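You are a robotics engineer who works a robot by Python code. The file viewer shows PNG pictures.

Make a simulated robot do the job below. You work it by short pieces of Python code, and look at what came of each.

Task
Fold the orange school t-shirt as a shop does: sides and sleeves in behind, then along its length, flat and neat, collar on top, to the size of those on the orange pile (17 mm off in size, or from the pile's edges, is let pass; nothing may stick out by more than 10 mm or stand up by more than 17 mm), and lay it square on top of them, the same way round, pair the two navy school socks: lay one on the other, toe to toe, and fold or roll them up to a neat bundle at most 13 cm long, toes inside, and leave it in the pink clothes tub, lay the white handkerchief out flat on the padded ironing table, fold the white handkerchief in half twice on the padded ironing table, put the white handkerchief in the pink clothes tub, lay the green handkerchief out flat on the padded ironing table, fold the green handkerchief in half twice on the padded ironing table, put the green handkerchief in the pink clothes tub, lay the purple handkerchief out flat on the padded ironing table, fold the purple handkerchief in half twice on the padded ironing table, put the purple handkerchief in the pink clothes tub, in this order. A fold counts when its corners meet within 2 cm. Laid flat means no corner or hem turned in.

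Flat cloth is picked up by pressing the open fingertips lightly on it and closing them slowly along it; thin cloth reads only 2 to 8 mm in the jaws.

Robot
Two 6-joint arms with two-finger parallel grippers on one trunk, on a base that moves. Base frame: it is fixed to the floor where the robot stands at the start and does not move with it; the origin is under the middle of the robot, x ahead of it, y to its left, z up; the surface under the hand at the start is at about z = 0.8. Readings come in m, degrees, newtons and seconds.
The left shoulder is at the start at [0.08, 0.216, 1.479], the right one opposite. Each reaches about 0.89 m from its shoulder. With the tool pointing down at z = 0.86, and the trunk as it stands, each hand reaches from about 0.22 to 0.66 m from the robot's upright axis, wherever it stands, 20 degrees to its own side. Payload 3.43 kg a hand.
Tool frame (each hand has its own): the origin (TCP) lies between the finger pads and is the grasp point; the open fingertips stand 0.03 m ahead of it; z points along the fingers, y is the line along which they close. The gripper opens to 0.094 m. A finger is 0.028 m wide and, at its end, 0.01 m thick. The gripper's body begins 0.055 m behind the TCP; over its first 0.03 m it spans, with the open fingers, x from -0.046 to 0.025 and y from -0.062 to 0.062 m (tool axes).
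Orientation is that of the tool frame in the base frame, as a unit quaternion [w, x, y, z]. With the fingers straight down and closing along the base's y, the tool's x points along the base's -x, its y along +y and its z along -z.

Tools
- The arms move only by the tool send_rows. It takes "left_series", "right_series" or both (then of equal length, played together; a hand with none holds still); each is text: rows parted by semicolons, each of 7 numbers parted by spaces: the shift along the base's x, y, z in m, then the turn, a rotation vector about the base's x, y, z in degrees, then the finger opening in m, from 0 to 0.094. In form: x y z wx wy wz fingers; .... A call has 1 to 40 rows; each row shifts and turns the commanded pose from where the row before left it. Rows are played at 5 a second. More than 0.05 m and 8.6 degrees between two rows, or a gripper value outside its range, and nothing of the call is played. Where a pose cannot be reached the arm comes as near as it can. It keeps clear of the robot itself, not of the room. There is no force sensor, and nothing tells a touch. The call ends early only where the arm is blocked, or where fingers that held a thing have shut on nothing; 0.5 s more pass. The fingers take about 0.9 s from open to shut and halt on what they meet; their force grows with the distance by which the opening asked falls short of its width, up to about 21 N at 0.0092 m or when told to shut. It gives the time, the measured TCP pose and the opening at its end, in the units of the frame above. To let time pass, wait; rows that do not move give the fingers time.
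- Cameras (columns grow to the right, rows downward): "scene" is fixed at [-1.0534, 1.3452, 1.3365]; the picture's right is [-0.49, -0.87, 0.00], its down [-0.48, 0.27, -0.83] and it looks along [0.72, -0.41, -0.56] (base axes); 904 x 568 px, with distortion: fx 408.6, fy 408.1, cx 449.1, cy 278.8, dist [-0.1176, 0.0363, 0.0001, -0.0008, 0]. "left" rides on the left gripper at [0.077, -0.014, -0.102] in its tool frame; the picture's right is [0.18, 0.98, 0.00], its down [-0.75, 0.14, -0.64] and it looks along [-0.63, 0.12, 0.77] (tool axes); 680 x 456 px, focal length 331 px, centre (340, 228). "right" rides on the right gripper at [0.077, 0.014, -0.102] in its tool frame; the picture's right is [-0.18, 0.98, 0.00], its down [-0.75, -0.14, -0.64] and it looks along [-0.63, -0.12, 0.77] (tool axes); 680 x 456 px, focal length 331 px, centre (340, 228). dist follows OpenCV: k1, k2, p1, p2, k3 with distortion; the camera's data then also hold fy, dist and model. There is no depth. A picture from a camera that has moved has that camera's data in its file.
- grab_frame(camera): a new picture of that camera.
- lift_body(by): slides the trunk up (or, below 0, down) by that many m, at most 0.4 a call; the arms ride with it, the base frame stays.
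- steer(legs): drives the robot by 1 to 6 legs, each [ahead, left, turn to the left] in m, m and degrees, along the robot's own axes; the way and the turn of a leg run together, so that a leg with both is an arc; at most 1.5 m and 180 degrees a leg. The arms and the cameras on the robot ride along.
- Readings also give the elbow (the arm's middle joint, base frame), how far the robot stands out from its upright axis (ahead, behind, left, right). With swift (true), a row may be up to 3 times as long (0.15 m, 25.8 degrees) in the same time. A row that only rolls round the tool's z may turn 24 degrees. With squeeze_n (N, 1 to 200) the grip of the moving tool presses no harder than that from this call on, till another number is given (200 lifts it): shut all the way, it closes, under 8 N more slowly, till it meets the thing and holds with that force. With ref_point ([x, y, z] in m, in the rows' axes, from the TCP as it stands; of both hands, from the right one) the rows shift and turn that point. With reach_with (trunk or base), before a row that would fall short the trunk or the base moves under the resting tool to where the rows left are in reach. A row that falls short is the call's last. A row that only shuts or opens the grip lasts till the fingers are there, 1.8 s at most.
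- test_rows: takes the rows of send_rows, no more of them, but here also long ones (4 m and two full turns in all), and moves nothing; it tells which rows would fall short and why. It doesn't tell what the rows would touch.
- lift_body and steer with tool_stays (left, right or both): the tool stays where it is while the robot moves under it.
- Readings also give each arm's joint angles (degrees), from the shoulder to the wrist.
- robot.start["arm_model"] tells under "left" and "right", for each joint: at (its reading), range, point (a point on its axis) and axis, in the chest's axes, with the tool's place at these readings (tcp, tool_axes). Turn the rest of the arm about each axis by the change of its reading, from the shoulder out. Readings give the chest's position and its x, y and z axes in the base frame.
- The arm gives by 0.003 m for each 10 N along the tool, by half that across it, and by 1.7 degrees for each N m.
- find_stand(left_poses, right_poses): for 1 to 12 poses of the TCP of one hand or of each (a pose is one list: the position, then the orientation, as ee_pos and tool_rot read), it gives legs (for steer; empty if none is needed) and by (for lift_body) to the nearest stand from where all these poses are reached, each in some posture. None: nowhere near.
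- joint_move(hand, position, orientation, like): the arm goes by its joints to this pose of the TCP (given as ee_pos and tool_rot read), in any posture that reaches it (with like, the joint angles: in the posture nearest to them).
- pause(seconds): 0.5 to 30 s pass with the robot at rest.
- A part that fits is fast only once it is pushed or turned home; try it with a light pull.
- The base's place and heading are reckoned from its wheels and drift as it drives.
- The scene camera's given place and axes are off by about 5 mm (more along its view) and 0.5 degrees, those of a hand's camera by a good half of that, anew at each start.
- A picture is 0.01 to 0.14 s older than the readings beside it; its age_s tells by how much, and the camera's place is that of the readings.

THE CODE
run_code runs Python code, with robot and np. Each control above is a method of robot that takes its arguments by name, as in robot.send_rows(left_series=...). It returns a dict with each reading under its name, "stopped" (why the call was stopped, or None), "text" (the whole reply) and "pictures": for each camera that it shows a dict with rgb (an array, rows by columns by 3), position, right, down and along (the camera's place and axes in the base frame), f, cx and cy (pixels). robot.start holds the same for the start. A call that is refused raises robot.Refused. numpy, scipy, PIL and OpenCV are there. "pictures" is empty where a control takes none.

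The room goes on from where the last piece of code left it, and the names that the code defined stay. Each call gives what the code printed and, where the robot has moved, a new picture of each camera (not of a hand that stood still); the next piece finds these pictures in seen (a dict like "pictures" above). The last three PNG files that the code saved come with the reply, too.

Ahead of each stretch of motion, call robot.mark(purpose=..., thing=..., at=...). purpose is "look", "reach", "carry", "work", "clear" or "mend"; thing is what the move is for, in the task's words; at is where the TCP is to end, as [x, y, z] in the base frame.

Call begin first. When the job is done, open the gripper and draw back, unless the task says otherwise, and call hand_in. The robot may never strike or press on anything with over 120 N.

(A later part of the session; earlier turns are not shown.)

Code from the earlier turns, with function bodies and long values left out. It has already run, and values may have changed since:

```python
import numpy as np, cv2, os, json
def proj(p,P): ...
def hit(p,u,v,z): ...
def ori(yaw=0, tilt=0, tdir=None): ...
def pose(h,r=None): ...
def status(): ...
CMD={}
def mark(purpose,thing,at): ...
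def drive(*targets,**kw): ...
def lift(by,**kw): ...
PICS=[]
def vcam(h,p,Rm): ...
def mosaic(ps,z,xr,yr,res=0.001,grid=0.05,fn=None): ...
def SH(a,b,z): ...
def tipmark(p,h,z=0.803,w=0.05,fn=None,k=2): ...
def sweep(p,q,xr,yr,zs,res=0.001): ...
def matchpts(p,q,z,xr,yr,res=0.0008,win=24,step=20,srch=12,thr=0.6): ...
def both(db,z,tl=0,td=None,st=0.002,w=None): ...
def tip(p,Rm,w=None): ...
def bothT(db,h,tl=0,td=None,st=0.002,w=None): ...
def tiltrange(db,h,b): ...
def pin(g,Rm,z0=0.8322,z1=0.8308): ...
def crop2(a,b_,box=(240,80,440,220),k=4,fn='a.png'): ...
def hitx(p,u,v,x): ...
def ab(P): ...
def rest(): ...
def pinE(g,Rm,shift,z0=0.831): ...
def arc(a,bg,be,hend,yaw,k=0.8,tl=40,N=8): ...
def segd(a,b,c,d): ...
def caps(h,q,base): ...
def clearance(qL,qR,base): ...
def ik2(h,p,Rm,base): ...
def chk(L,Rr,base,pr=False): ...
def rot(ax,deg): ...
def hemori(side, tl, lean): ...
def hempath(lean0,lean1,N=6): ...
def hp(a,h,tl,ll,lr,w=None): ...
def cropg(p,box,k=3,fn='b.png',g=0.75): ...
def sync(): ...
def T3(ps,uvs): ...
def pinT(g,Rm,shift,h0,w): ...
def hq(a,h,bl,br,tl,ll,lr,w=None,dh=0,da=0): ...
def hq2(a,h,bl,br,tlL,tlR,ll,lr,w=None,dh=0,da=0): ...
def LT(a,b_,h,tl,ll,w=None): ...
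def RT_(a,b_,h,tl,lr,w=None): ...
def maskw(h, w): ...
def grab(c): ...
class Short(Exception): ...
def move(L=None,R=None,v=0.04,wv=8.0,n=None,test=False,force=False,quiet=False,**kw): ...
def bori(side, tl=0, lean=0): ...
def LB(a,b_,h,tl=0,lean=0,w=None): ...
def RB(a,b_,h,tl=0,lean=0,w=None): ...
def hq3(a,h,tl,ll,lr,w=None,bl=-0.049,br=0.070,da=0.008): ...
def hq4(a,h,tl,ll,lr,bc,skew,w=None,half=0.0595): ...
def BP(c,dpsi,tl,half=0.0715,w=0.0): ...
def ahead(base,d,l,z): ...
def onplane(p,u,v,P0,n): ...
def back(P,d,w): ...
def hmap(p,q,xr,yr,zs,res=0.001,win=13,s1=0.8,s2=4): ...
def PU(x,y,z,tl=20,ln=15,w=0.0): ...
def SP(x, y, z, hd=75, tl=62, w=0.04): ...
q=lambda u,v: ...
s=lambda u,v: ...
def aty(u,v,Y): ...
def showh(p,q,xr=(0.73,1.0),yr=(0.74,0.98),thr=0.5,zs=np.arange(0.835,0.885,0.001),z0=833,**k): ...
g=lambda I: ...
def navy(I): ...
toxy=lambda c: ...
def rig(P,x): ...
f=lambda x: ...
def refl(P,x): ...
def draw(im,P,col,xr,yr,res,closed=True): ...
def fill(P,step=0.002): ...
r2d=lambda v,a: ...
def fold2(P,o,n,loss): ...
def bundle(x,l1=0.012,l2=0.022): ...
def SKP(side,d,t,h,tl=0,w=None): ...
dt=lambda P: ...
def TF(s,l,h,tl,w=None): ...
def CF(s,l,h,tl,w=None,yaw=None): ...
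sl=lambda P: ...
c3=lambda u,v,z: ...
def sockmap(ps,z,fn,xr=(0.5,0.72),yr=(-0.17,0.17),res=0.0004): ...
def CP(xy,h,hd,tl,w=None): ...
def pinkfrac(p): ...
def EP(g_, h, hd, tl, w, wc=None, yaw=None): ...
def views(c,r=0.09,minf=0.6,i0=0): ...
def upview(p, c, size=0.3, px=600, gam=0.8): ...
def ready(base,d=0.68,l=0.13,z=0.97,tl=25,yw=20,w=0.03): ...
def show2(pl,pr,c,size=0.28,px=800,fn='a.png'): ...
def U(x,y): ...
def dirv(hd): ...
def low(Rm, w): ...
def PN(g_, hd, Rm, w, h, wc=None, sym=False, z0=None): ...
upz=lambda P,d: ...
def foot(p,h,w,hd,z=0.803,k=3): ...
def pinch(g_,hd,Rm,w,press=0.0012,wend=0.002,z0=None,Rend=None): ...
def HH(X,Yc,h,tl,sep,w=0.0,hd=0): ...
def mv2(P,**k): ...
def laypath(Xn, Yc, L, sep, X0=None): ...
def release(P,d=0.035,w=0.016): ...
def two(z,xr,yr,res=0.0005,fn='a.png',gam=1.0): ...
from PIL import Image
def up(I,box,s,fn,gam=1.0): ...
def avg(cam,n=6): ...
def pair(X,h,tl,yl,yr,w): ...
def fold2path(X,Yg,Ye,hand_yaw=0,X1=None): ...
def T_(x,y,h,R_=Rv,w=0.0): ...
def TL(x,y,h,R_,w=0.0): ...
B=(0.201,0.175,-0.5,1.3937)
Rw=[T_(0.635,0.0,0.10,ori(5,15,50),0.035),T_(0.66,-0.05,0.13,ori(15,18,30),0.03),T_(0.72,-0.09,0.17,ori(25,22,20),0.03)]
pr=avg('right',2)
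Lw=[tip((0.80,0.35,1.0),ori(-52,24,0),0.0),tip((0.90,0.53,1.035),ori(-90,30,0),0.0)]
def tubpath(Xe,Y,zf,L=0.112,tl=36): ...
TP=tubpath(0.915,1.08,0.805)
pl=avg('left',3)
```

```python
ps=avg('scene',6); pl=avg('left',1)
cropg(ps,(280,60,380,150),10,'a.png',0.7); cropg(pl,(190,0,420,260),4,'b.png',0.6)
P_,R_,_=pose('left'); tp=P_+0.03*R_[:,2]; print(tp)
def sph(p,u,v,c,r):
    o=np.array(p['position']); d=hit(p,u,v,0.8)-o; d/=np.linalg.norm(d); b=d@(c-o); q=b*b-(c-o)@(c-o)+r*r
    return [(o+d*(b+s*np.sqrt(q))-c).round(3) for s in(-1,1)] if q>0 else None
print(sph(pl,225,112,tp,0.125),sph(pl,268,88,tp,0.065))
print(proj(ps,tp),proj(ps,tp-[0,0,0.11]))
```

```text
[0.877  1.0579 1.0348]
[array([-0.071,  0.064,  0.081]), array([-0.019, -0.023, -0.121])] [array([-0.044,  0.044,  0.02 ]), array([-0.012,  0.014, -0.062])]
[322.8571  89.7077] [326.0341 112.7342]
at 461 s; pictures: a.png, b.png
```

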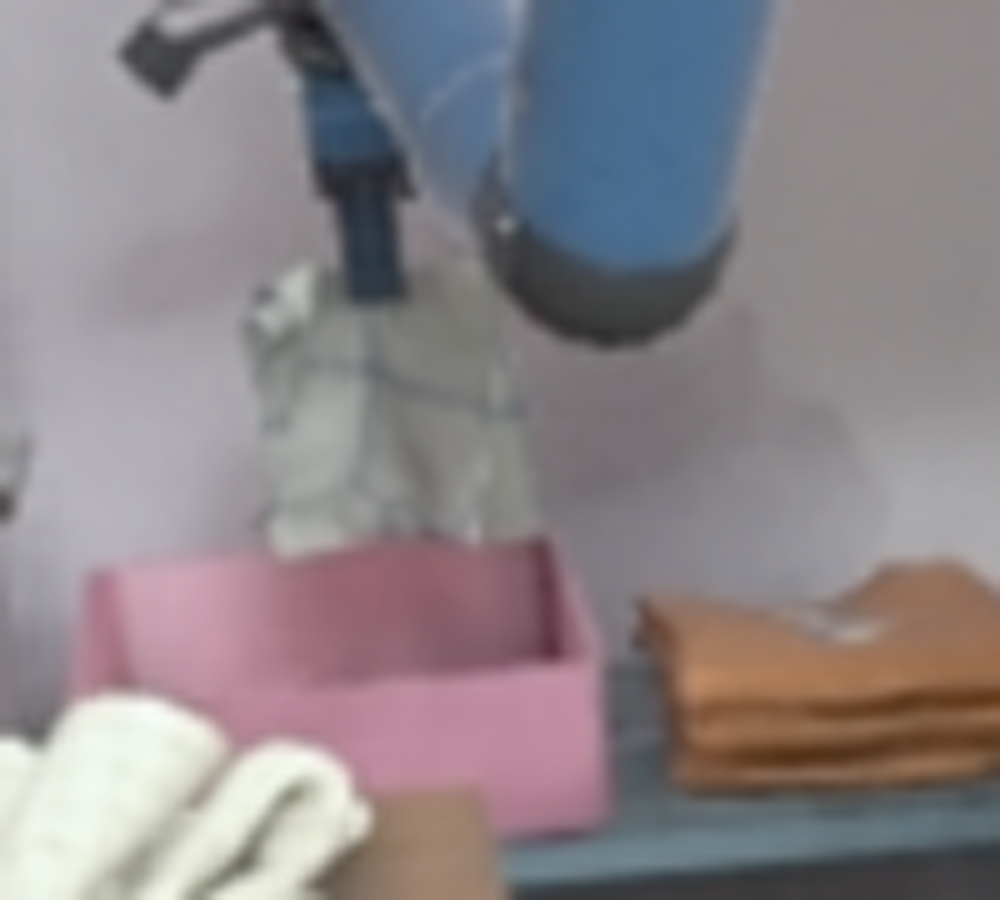

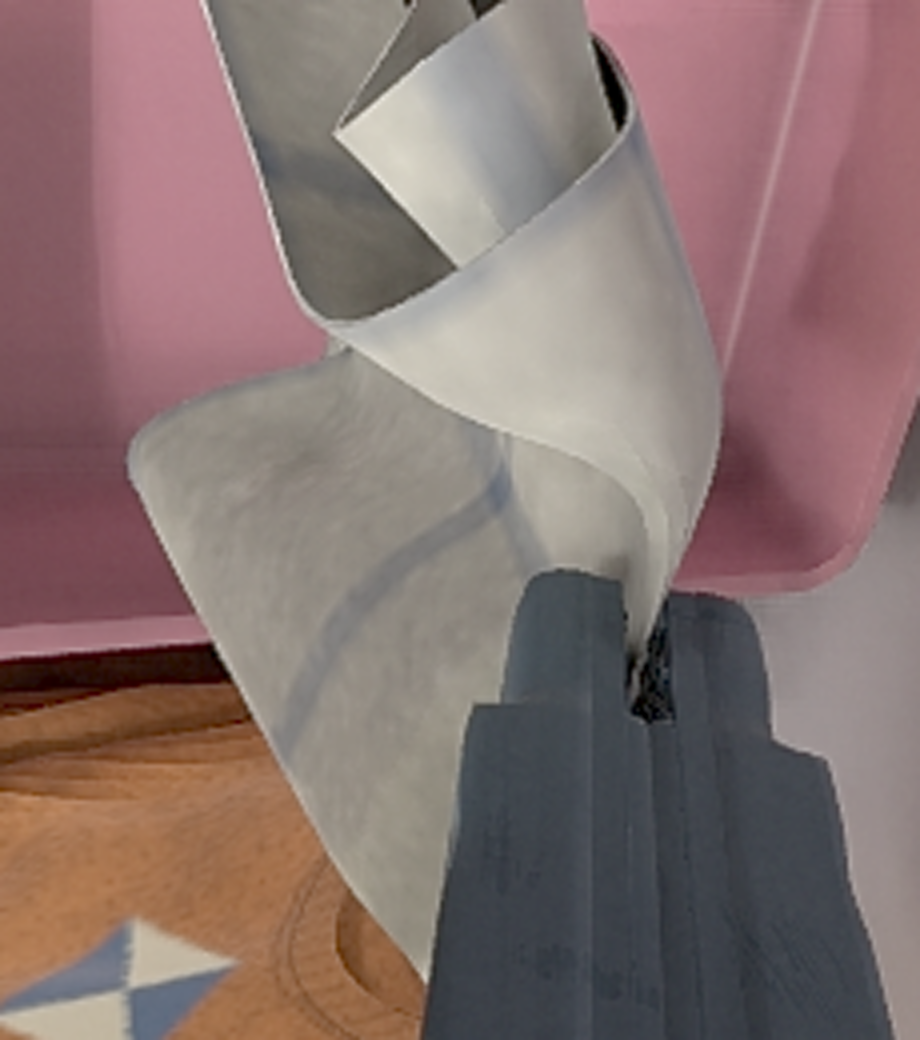

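```python
def tubpath(Xe,Y,zf,L=0.115,tl=37,X0=1.022):
    R_=ori(-90,tl,0); D=X0-Xe
    return [tip((X0-0.01,Y,zf+L+0.03),ori(-90,tl-2,0),0.0),tip((X0,Y,zf+L+0.002),R_,0.0),tip((X0-0.3*D,Y,zf+L-0.016),R_,0.0),tip((X0-0.6*D,Y,zf+0.07),R_,0.0),tip((X0-0.85*D,Y,zf+0.038),R_,0.0),tip((Xe,Y,zf+0.016),R_,0.0)]
mark('carry','white handkerchief into the pink tub',np.array([0.885,1.08,0.845]))
lift(-0.045); sync(); CMD['left']=(CMD['left'][0],CMD['left'][1],0.0)
TP=tubpath(0.90,1.08,0.805)
move(L=TP[:4],v=0.028)
pl=avg('left',2)
```

```text
left [0.8621 1.0559 1.0174] z-axis [ 0.499  0.002 -0.867] yaw -90.3 w 0.0029 q [16.0, 32.9, 0.0, 87.8, 7.6, -91.7, -103.6]
right [0.6871 0.4323 0.9554] z-axis [ 0.354  0.123 -0.927] yaw 24.4 w 0.0302 q [11.9, 7.6, 0.0, 117.1, 11.7, -105.4, -32.0]
base [ 0.1776  0.7013 -0.4     1.3489] t 461.7 stopped None
left tip [0.9495 1.0796 0.8743] err mm [ 0.7 -0.3 -0.7] deg 0.3 w 0.0029 t 464.9
at 465 s; pictures: scene, right, left
```

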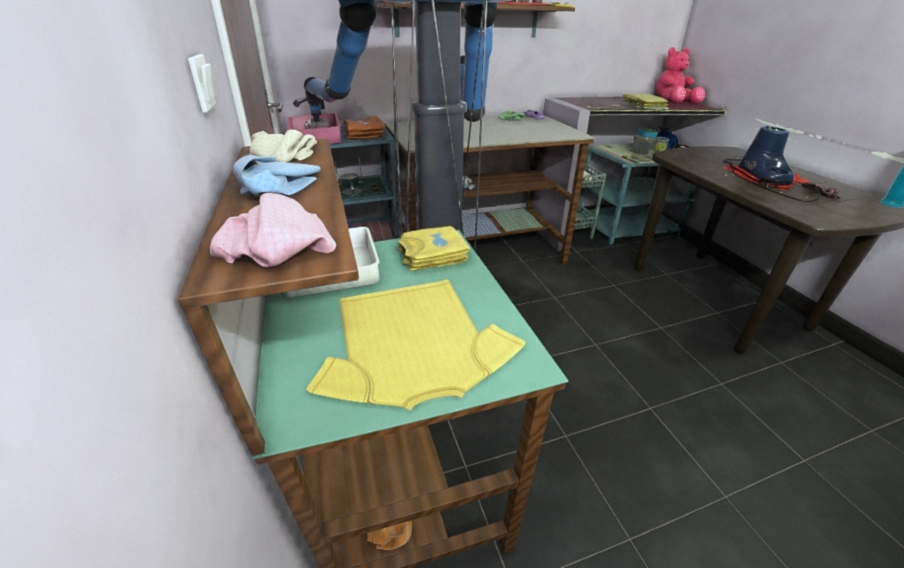

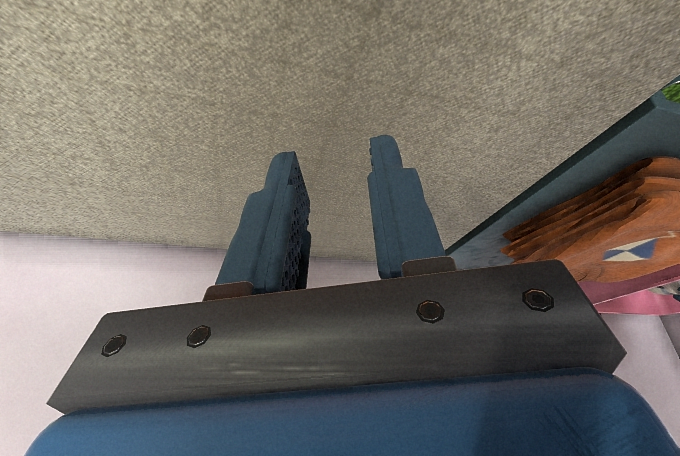

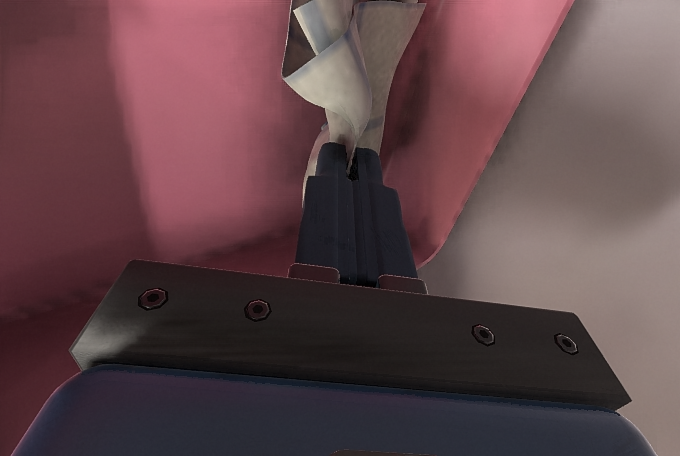

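```python
move(L=TP[4:],v=0.025)
pl=avg('left',3)
cropg(pl,(200,0,520,260),3,'b.png',0.6)
```

```text
left tip [0.8998 1.0802 0.8202] err mm [-0.1  0.3 -0.8] deg 0.3 w 0.0029 t 466.2
at 466 s; pictures: scene, left, b.png
```

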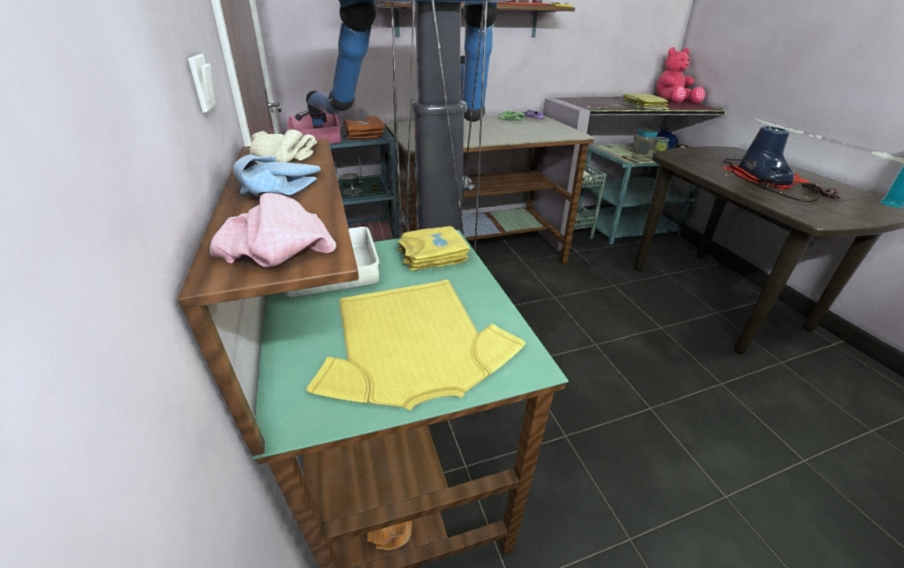

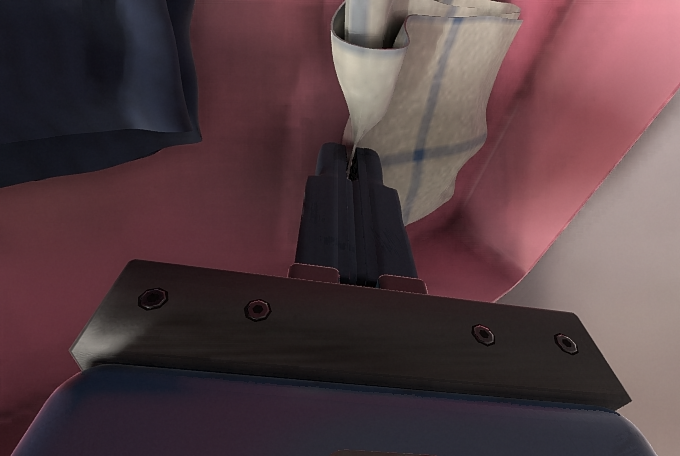

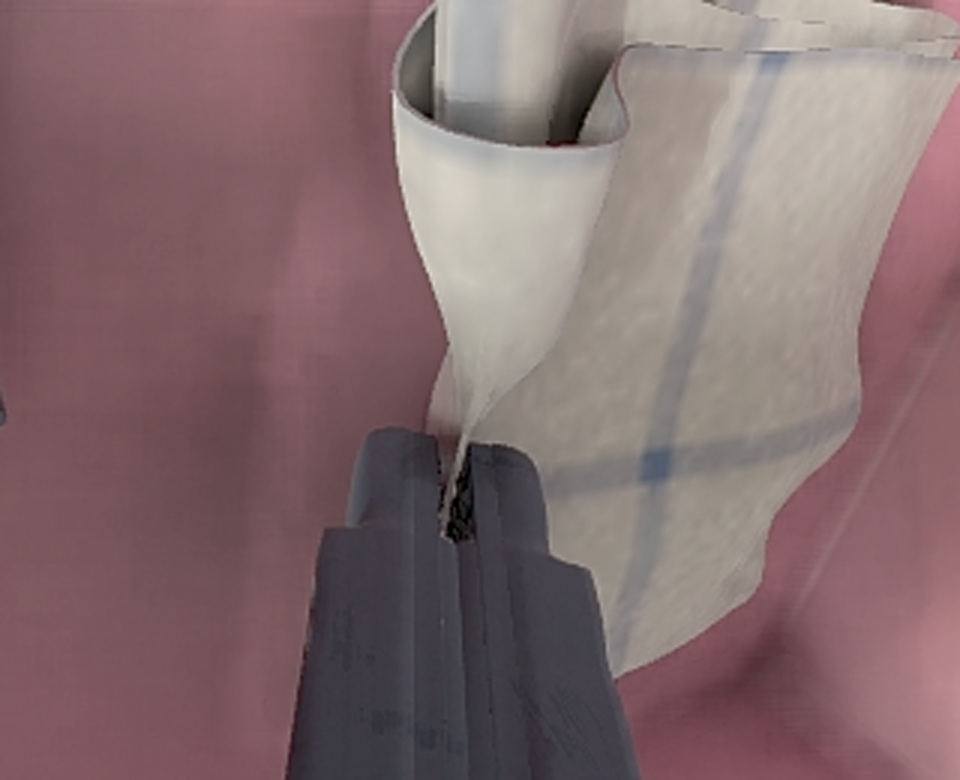

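```python
Pf=TP[-1]
Lw=[back(Pf,0.003,0.018),back(Pf,0.035,0.022),tip((0.915,1.135,0.93),ori(-90,24,0),0.03)]
mark('clear','white handkerchief',Lw[-1][0])
move(L=Lw,n=[2,3,3])
pl=avg('left',4)
cropg(pl,(160,0,520,280),3,'b.png',0.6)
I=mosaic([pl],0.808,(0.80,1.08),(0.96,1.24),0.00035,0.02); Image.fromarray(g(I)).save('a.png')
```

```text
left tip [0.9155 1.1355 0.9296] err mm [ 0.6  0.6 -0.3] deg 0.4 w 0.0299 t 468.3
at 468 s; pictures: scene, left, b.png, a.png
```

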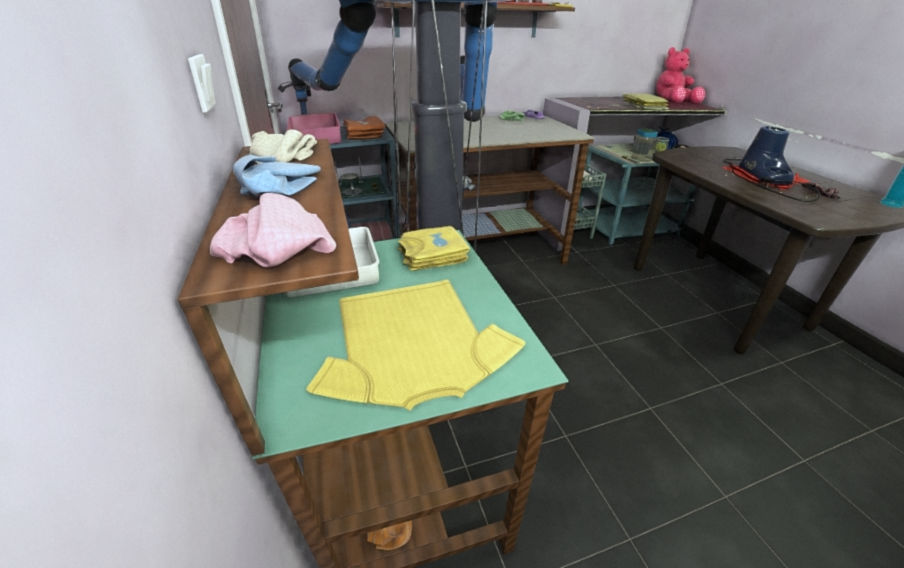

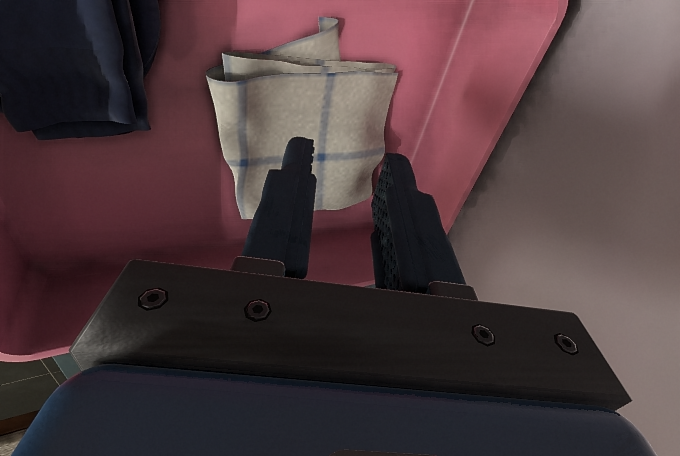

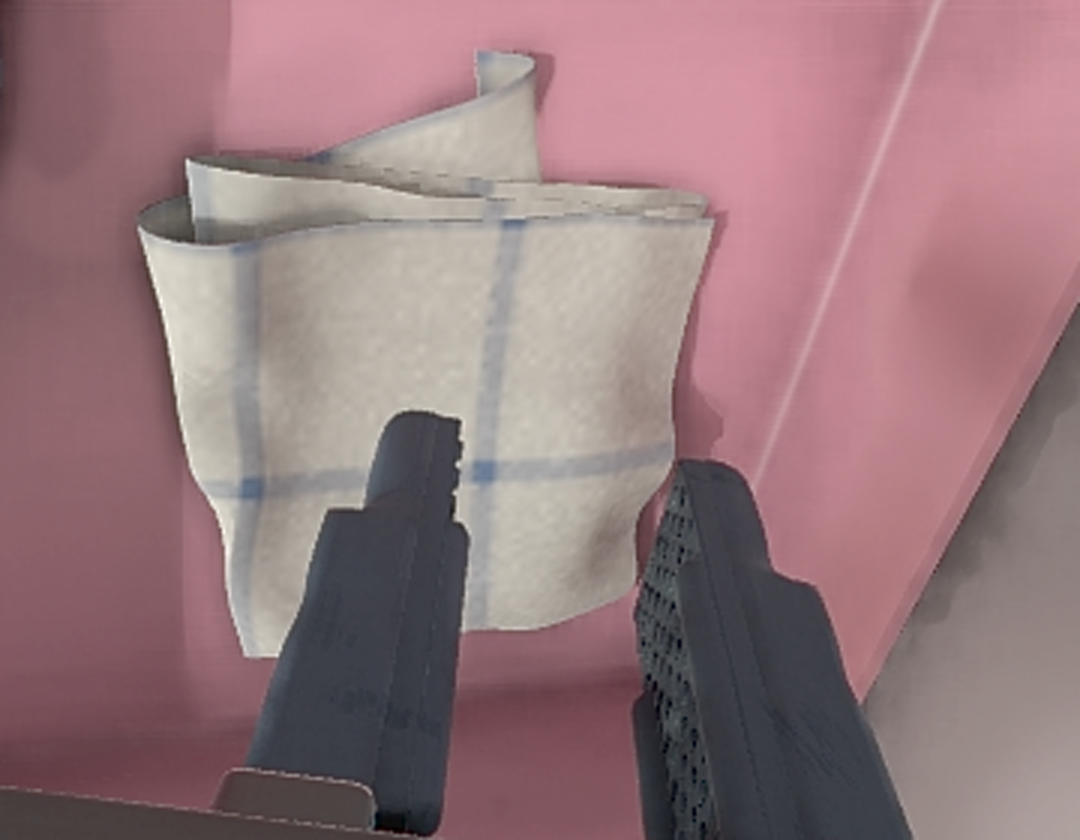

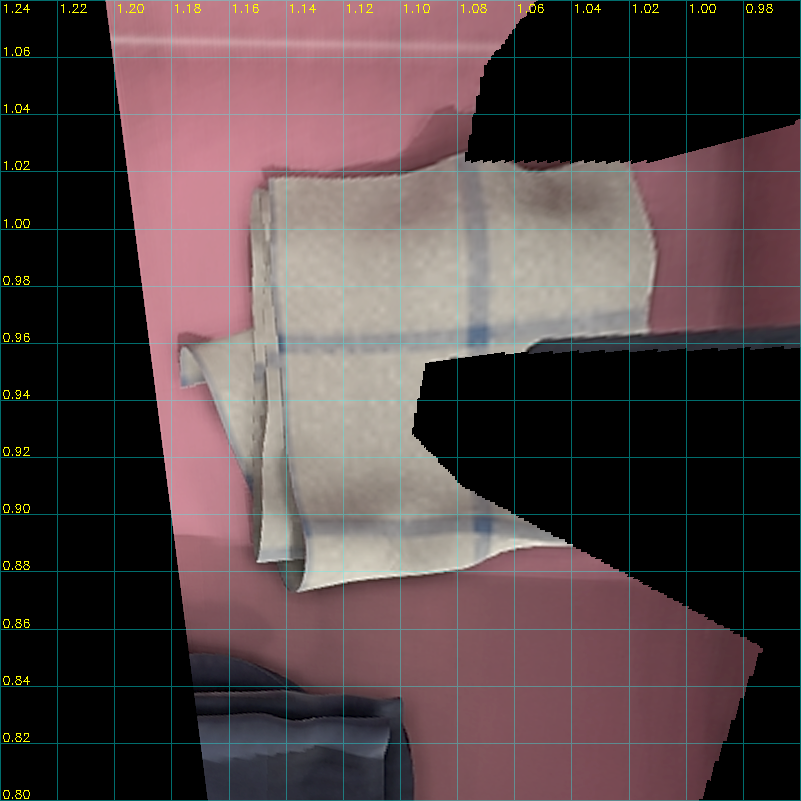

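```python
mark('mend','white handkerchief: lowest layer curled under',np.array([0.905,1.08,0.834]))
lift(-0.04); sync()
Rm=ori(-90,5,0)
Lw=[PN((0.909,1.082),0,Rm,0.036,0.04,z0=0.804)]
print(chk(Lw+pinch((0.909,1.082),0,Rm,0.036,press=0.0,wend=0.006,z0=0.804)[:3],[CMD['right']]*4,(0.1776,0.7013,-0.4,1.309),True))
move(L=Lw)
pl=avg('left',3)
I=foot(pl,'left',0.036,0,z=0.806); Image.fromarray(g(I[0:800,500:1500])).save('a.png')
```

```text
left [0.9024 1.1351 0.9169] z-axis [ 0.405 -0.002 -0.914] yaw -90.1 w 0.0299 q [21.8, 45.1, 0.0, 55.9, 8.8, -78.8, -111.6]
right [0.6873 0.4323 0.9156] z-axis [ 0.356  0.124 -0.926] yaw 24.4 w 0.0302 q [11.8, 7.7, 0.0, 117.1, 11.7, -105.4, -32.0]
base [ 0.1773  0.7011 -0.4     1.309 ] t 469.4 stopped None
[  16.   55.    0.   32.    1.  -83. -105.] [  12.    8.    0.  117.   12. -105.  -32.] (0, 0, 327)
[  16.   61.    0.   15.    1.  -71. -106.] [  12.    8.    0.  117.   12. -105.  -32.] (0, 0, 327)
[  16.   61.    0.   12.    1.  -68. -106.] [  12.    8.    0.  117.   12. -105.  -32.] (3, 0, 327)
[  15.   61.    0.   12.    1.  -66. -105.] [  12.    8.    0.  117.   12. -105.  -32.] (13, 0, 327)
[(0, 0, 327), (0, 0, 327), (3, 0, 327), (13, 0, 327)]
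left tip [0.8909 1.0819 0.8455] err mm [-0.2 -0.1 -0.7] deg 0.3 w 0.0370 t 470.7
at 471 s; pictures: scene, right, left, a.png
```

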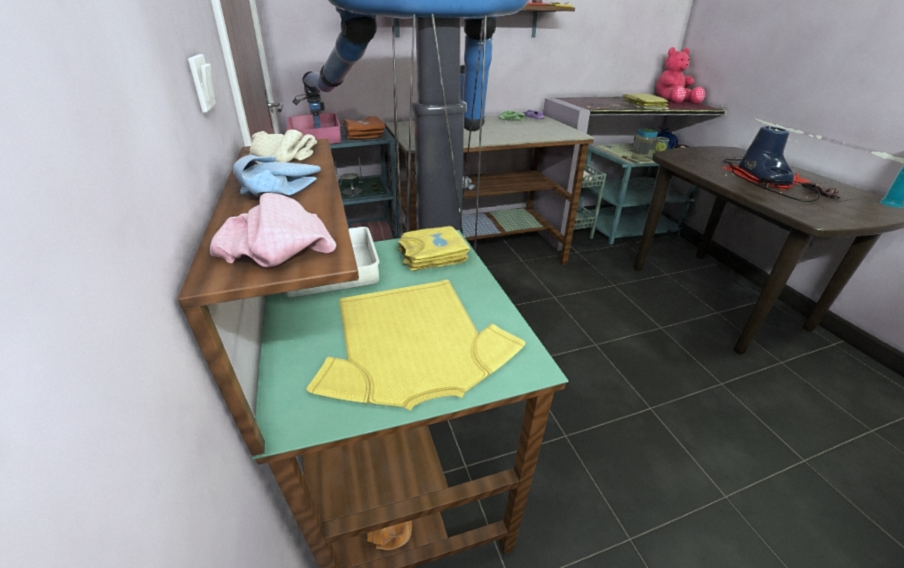

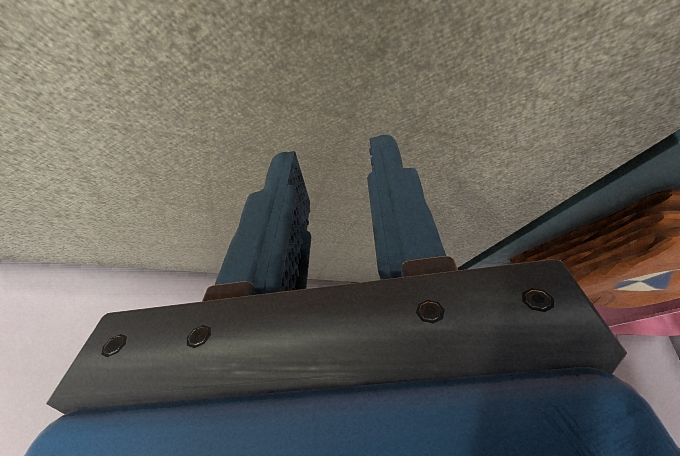

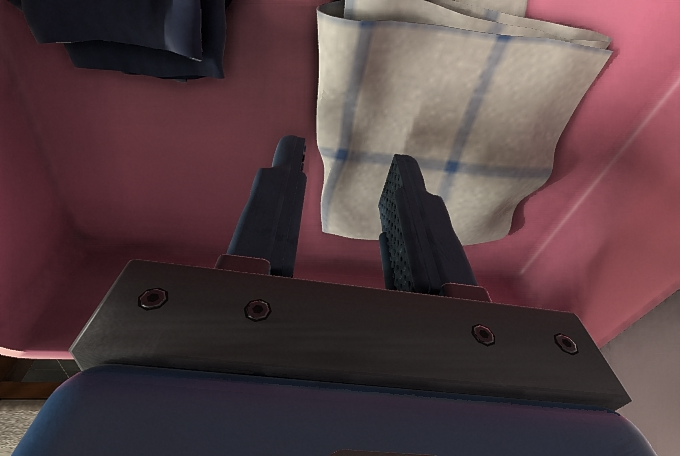

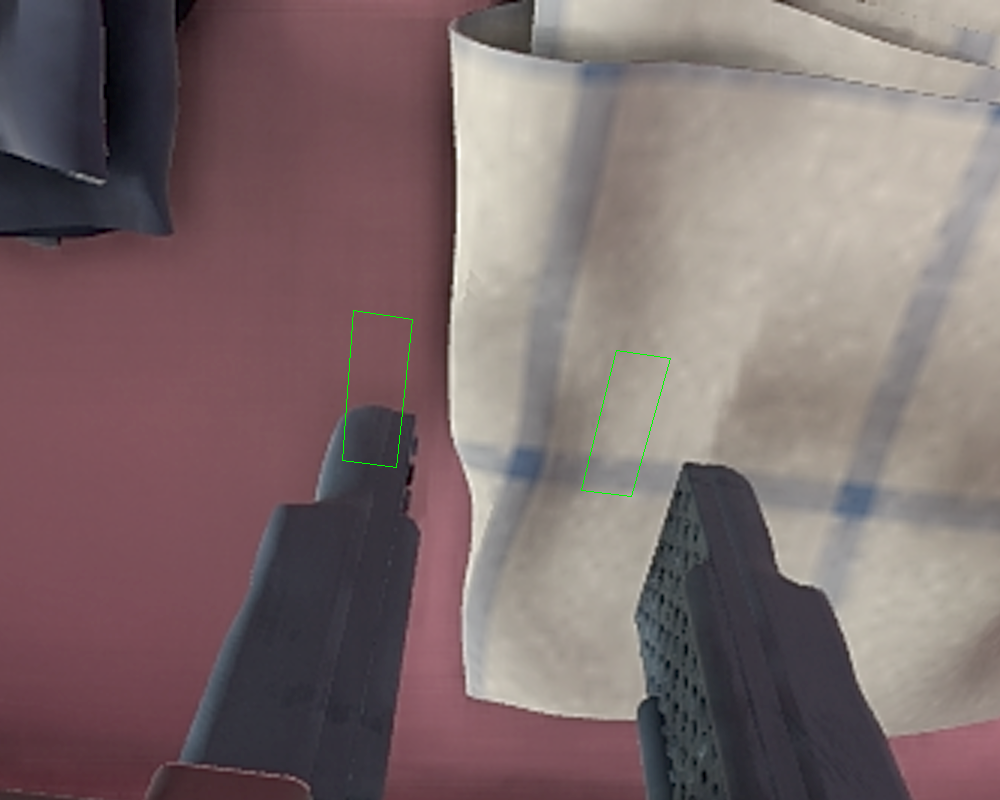

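```python
Lw=pinch((0.911,1.080),0,ori(-90,7,0),0.036,press=-0.0005,wend=0.006,z0=0.804,Rend=ori(-90,11,0))
move(L=Lw,n=[2,2,7,1])
move(L=[tip((0.915,1.08,0.84),ori(-90,13,0),0.0),tip((0.935,1.08,0.89),ori(-90,17,0),0.0),tip((0.935,1.085,0.955),ori(-90,18,0),0.0)],v=0.025)
pl=avg('left',1); ps=avg('scene',6)
cropg(ps,(280,70,380,150),9,'a.png',0.7); cropg(pl,(190,0,480,260),3,'b.png',0.6)
```

```text
left tip [0.9084 1.0792 0.8071] err mm [ 0.4 -0.8  0.6] deg 0.3 w 0.0058 t 473.2
left tip [0.9356 1.0849 0.9553] err mm [ 0.5 -0.1  0.3] deg 0.4 w 0.0029 t 475.2
at 476 s; pictures: scene, left, a.png, b.png
```

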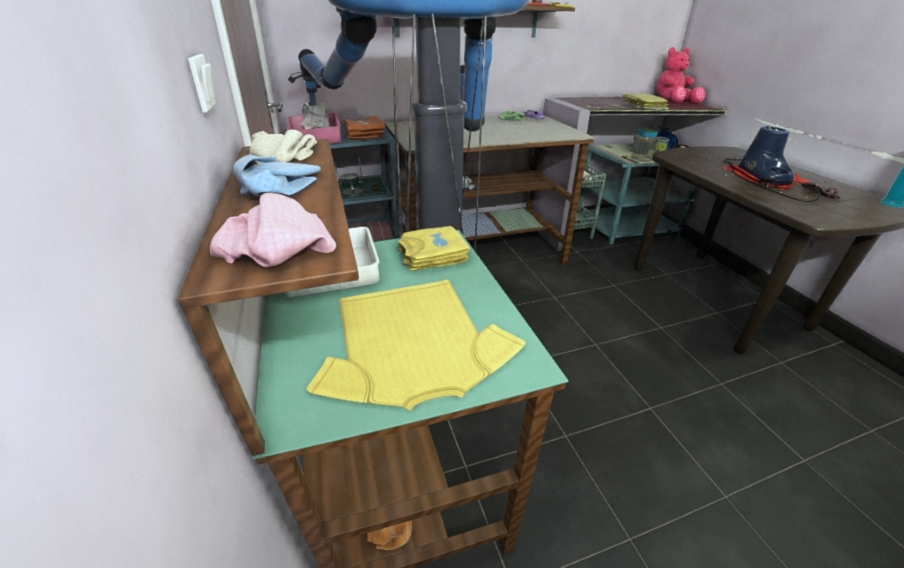

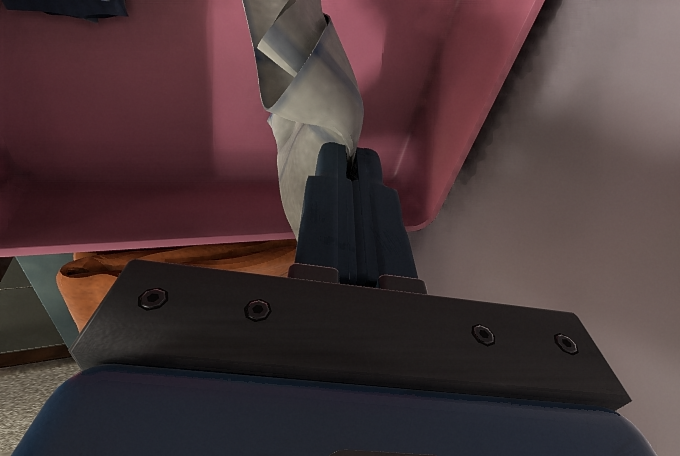

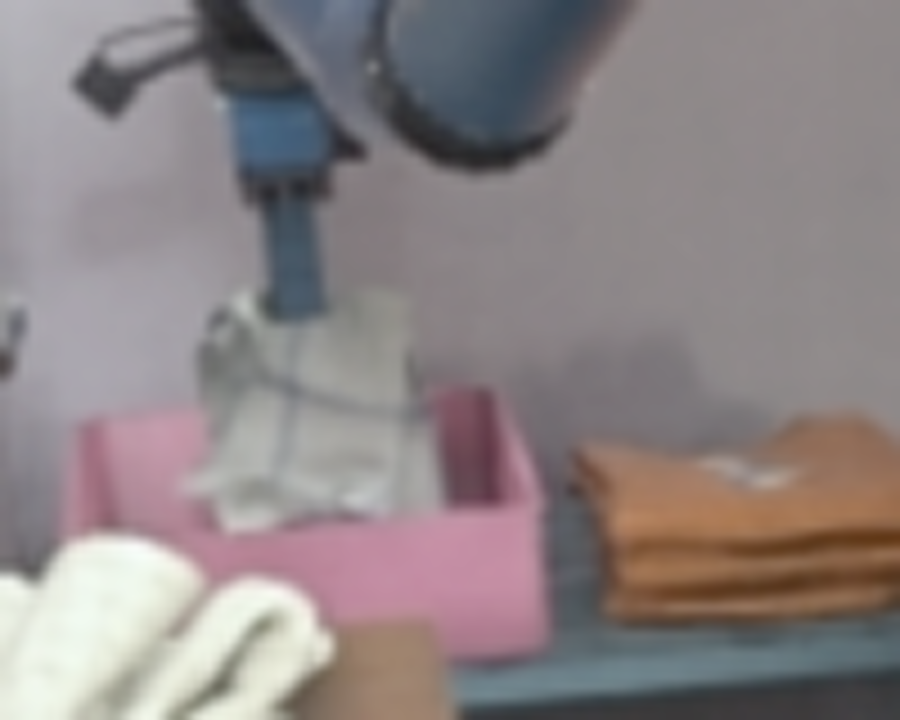

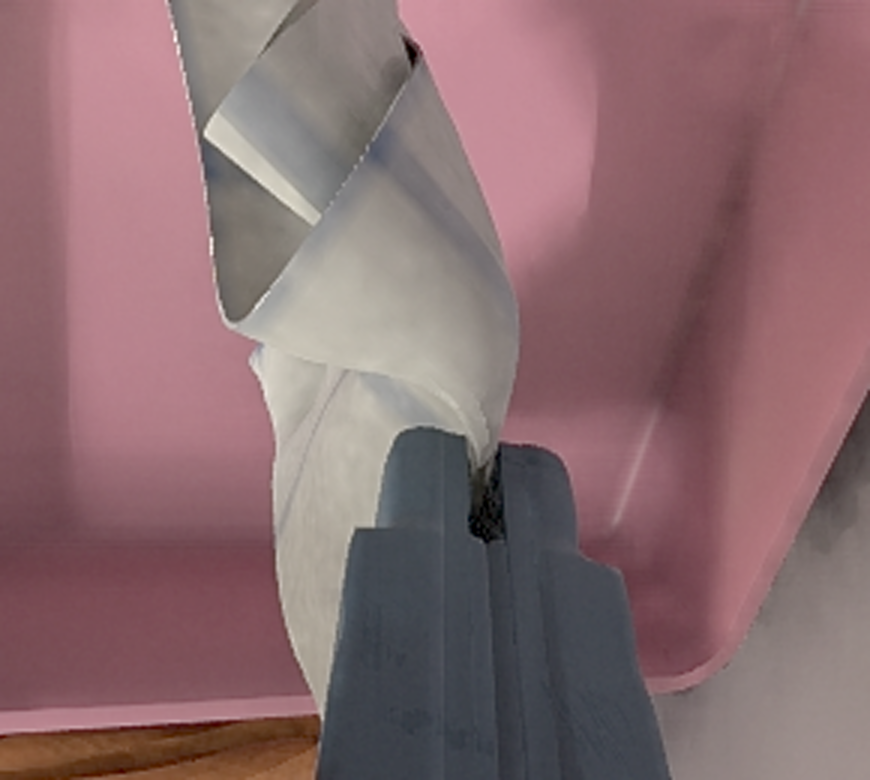

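```python
p0=CMD['left'][0]
move(L=[(p0,ori(0,18,0),0.0),(p0,ori(90,18,0),0.0)],wv=15)
pl=avg('left',1); ps=avg('scene',6)
cropg(ps,(280,70,380,150),9,'a.png',0.7); cropg(pl,(190,0,480,260),3,'b.png',0.6); status()
```

```text
left tip [0.9352 1.0846 0.9548] err mm [ 0.2 -0.3 -0.2] deg 0.3 w 0.0029 t 479.7
left [0.926  1.0847 0.9833] z-axis [ 0.308 -0.004 -0.951] yaw 90.2 w 0.0029 q [16.1, 53.2, 0.0, 53.7, 5.0, -89.8, 75.2]
right [0.687  0.4325 0.9146] z-axis [ 0.354  0.123 -0.927] yaw 24.4 w 0.0302 q [11.8, 7.6, 0.0, 117.1, 11.7, -105.3, -32.0]
base [ 0.1779  0.7013 -0.4     1.3089] t 479.7 stopped None
at 480 s; pictures: scene, left, a.png, b.png
```

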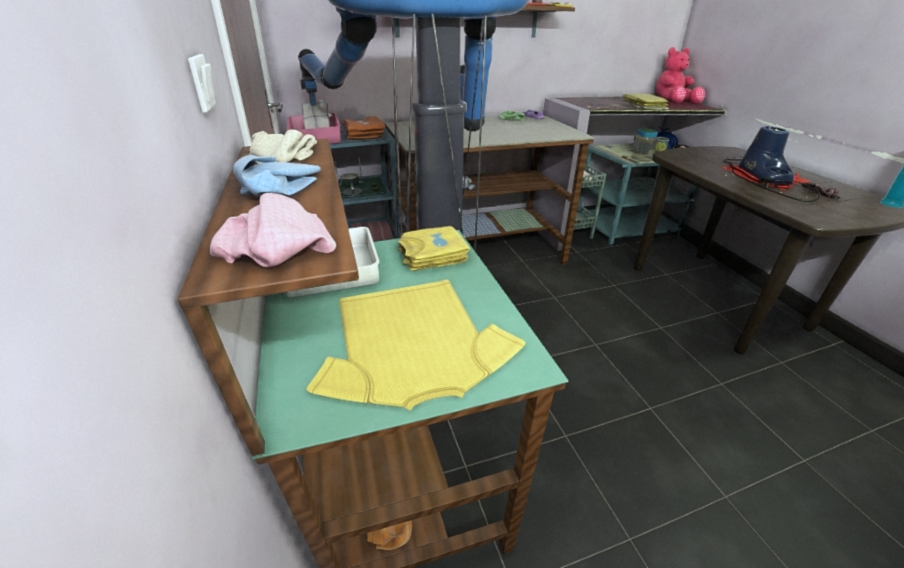

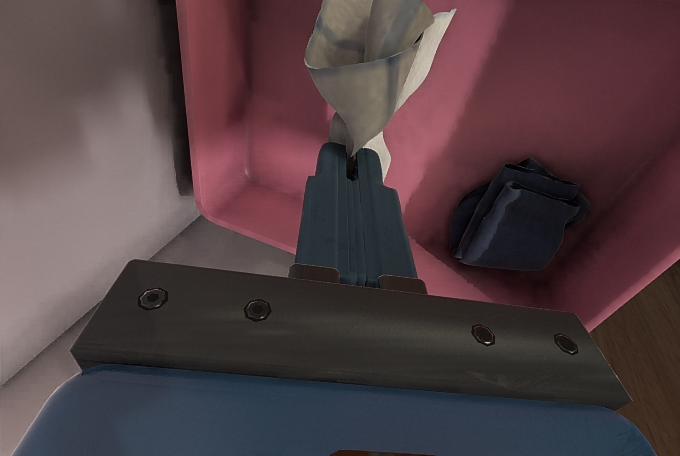

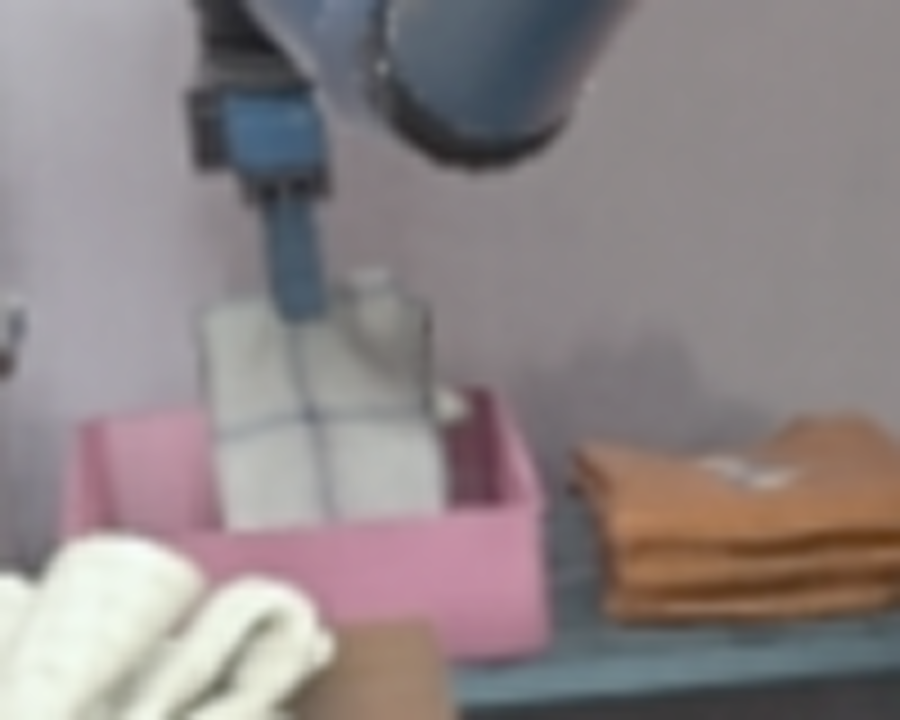

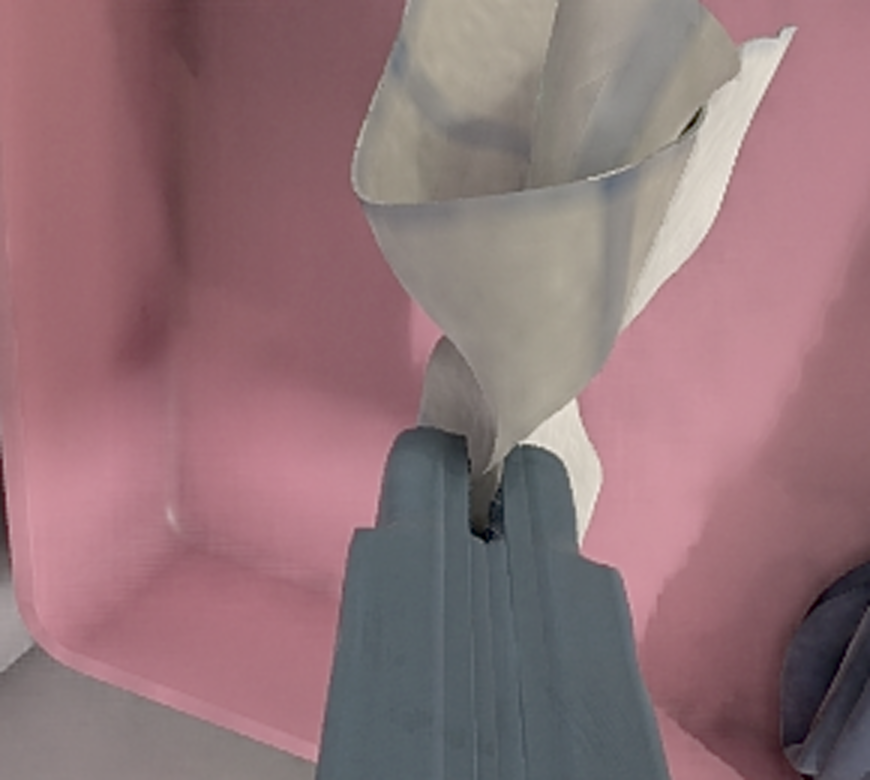

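```python
def tubpath(Xe,Y,zf,L=0.115,tl=33,X0=1.022,yaw=90):
    R_=ori(yaw,tl,0); D=X0-Xe
    return [tip((X0-0.01,Y,zf+L+0.022),ori(yaw,tl-2,0),0.0),tip((X0,Y,zf+L+0.002),R_,0.0),tip((X0-0.3*D,Y,zf+L-0.016),R_,0.0),tip((X0-0.6*D,Y,zf+0.072),R_,0.0),tip((X0-0.85*D,Y,zf+0.04),R_,0.0),tip((Xe,Y,zf+0.016),R_,0.0)]
TP=tubpath(0.898,1.105,0.805,L=0.122)
print(chk(TP,[CMD['right']]*6,(0.1779,0.7013,-0.4,1.309)))
mark('carry','white handkerchief into the pink tub',TP[-1][0])
move(L=TP,v=0.028)
pl=avg('left',2)
cropg(pl,(160,0,480,260),3,'b.png',0.6)
```

```text
[(0, 0, 327), (3, 0, 327), (0, 0, 327), (0, 0, 327), (0, 0, 327), (0, 0, 327)]
12 rows [3, 1, 2, 2, 2, 2] left hand would fall short: row 4 (row 4: the arm is stretched; short by 0.008 m and 1.0 degrees; another posture of the arm reaches the last pose; with reach_with the robot looks for a place from which the rows are in reach)
Traceback (most recent call last):
  File "code243", line 8, in <module>
    move(L=TP,v=0.028)
    ~~~~^^^^^^^^^^^^^^
  File "code69", line 15, in move
    if not ok and not force: raise Short()
                             ^^^^^^^^^^^^^
Short
at 480 s; pictures: scene
```

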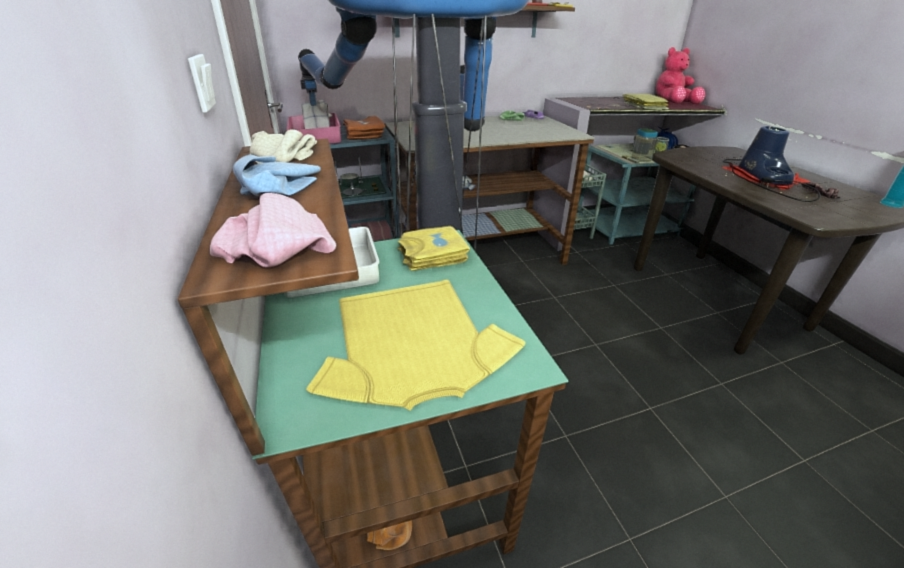

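```python
TP=tubpath(0.896,1.102,0.805,L=0.122,X0=1.010,tl=34)
move(L=TP,v=0.028)
pl=avg('left',2)
cropg(pl,(160,0,480,260),3,'b.png',0.6)
```

```text
left tip [0.8968 1.102  0.8208] err mm [ 0.8  0.1 -0.2] deg 0.2 w 0.0029 t 483.1
at 483 s; pictures: scene, left, b.png
```

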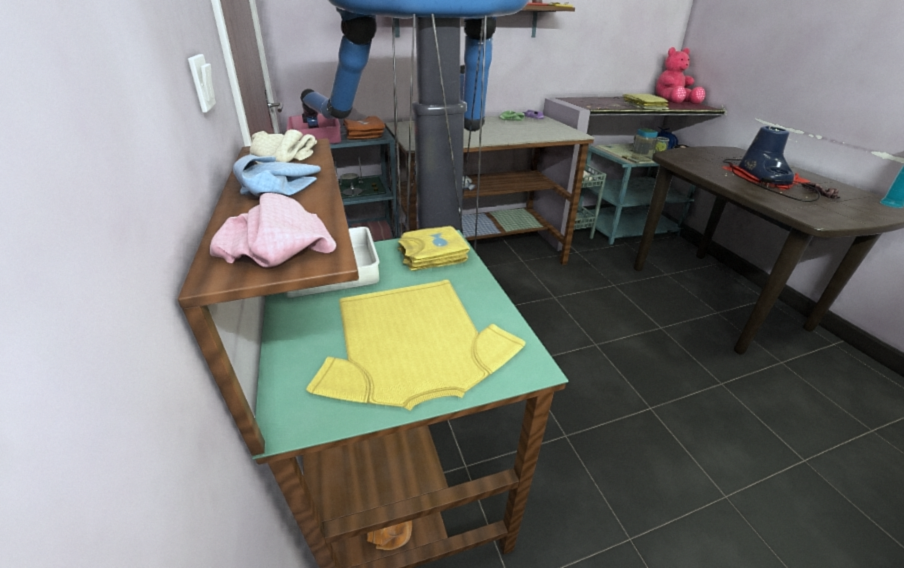

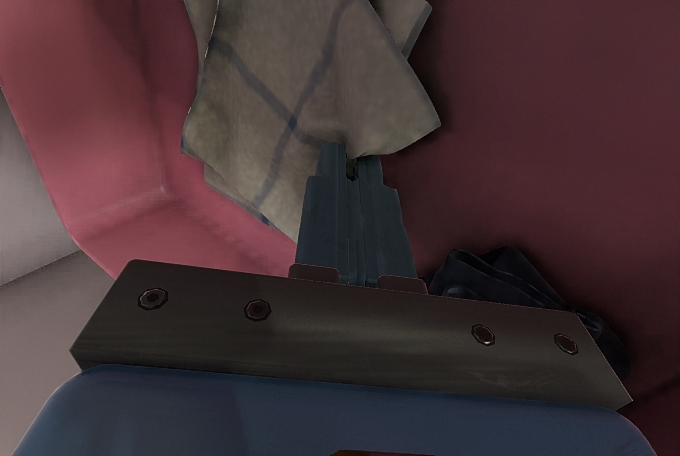

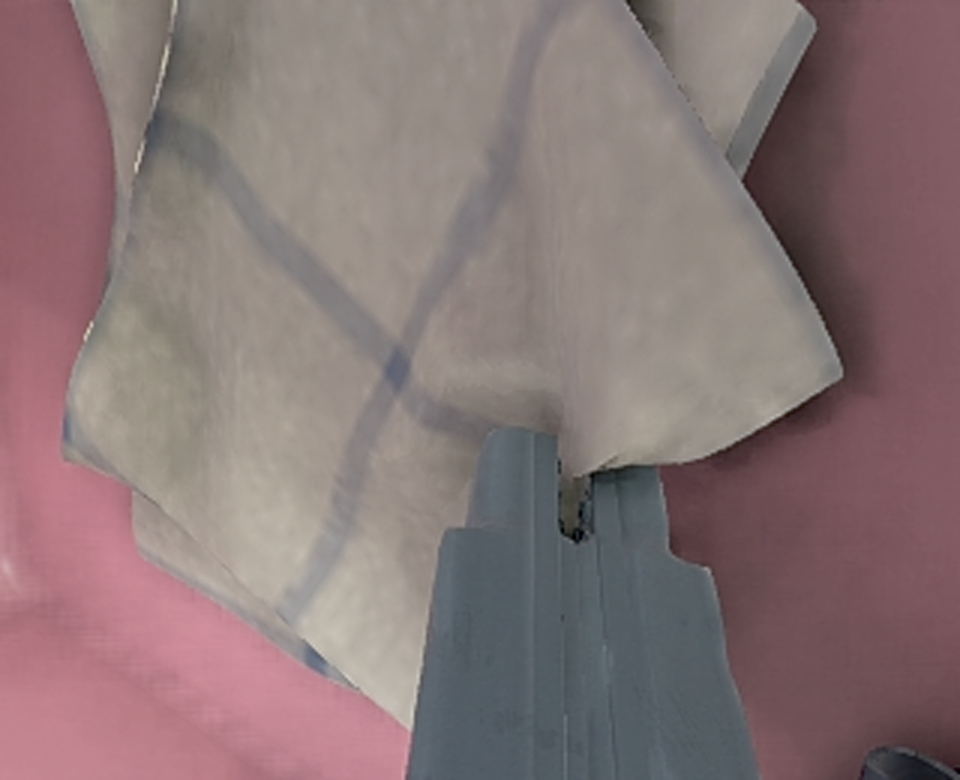

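```python
Pf=TP[-1]
Lw=[back(Pf,0.003,0.018),back(Pf,0.035,0.022),tip((0.93,1.03,0.955),ori(80,22,0),0.04)]
mark('clear','white handkerchief',Lw[-1][0])
move(L=Lw,n=[2,3,3])
pl=avg('left',4)
cropg(pl,(160,0,520,280),3,'b.png',0.6)
I=mosaic([pl],0.808,(0.80,1.08),(0.96,1.24),0.00035,0.02); Image.fromarray(g(I)).save('a.png')
```

```text
left tip [0.9306 1.0297 0.955 ] err mm [ 0.7 -0.3 -0. ] deg 0.2 w 0.0403 t 485.3
at 485 s; pictures: scene, left, b.png, a.png
```

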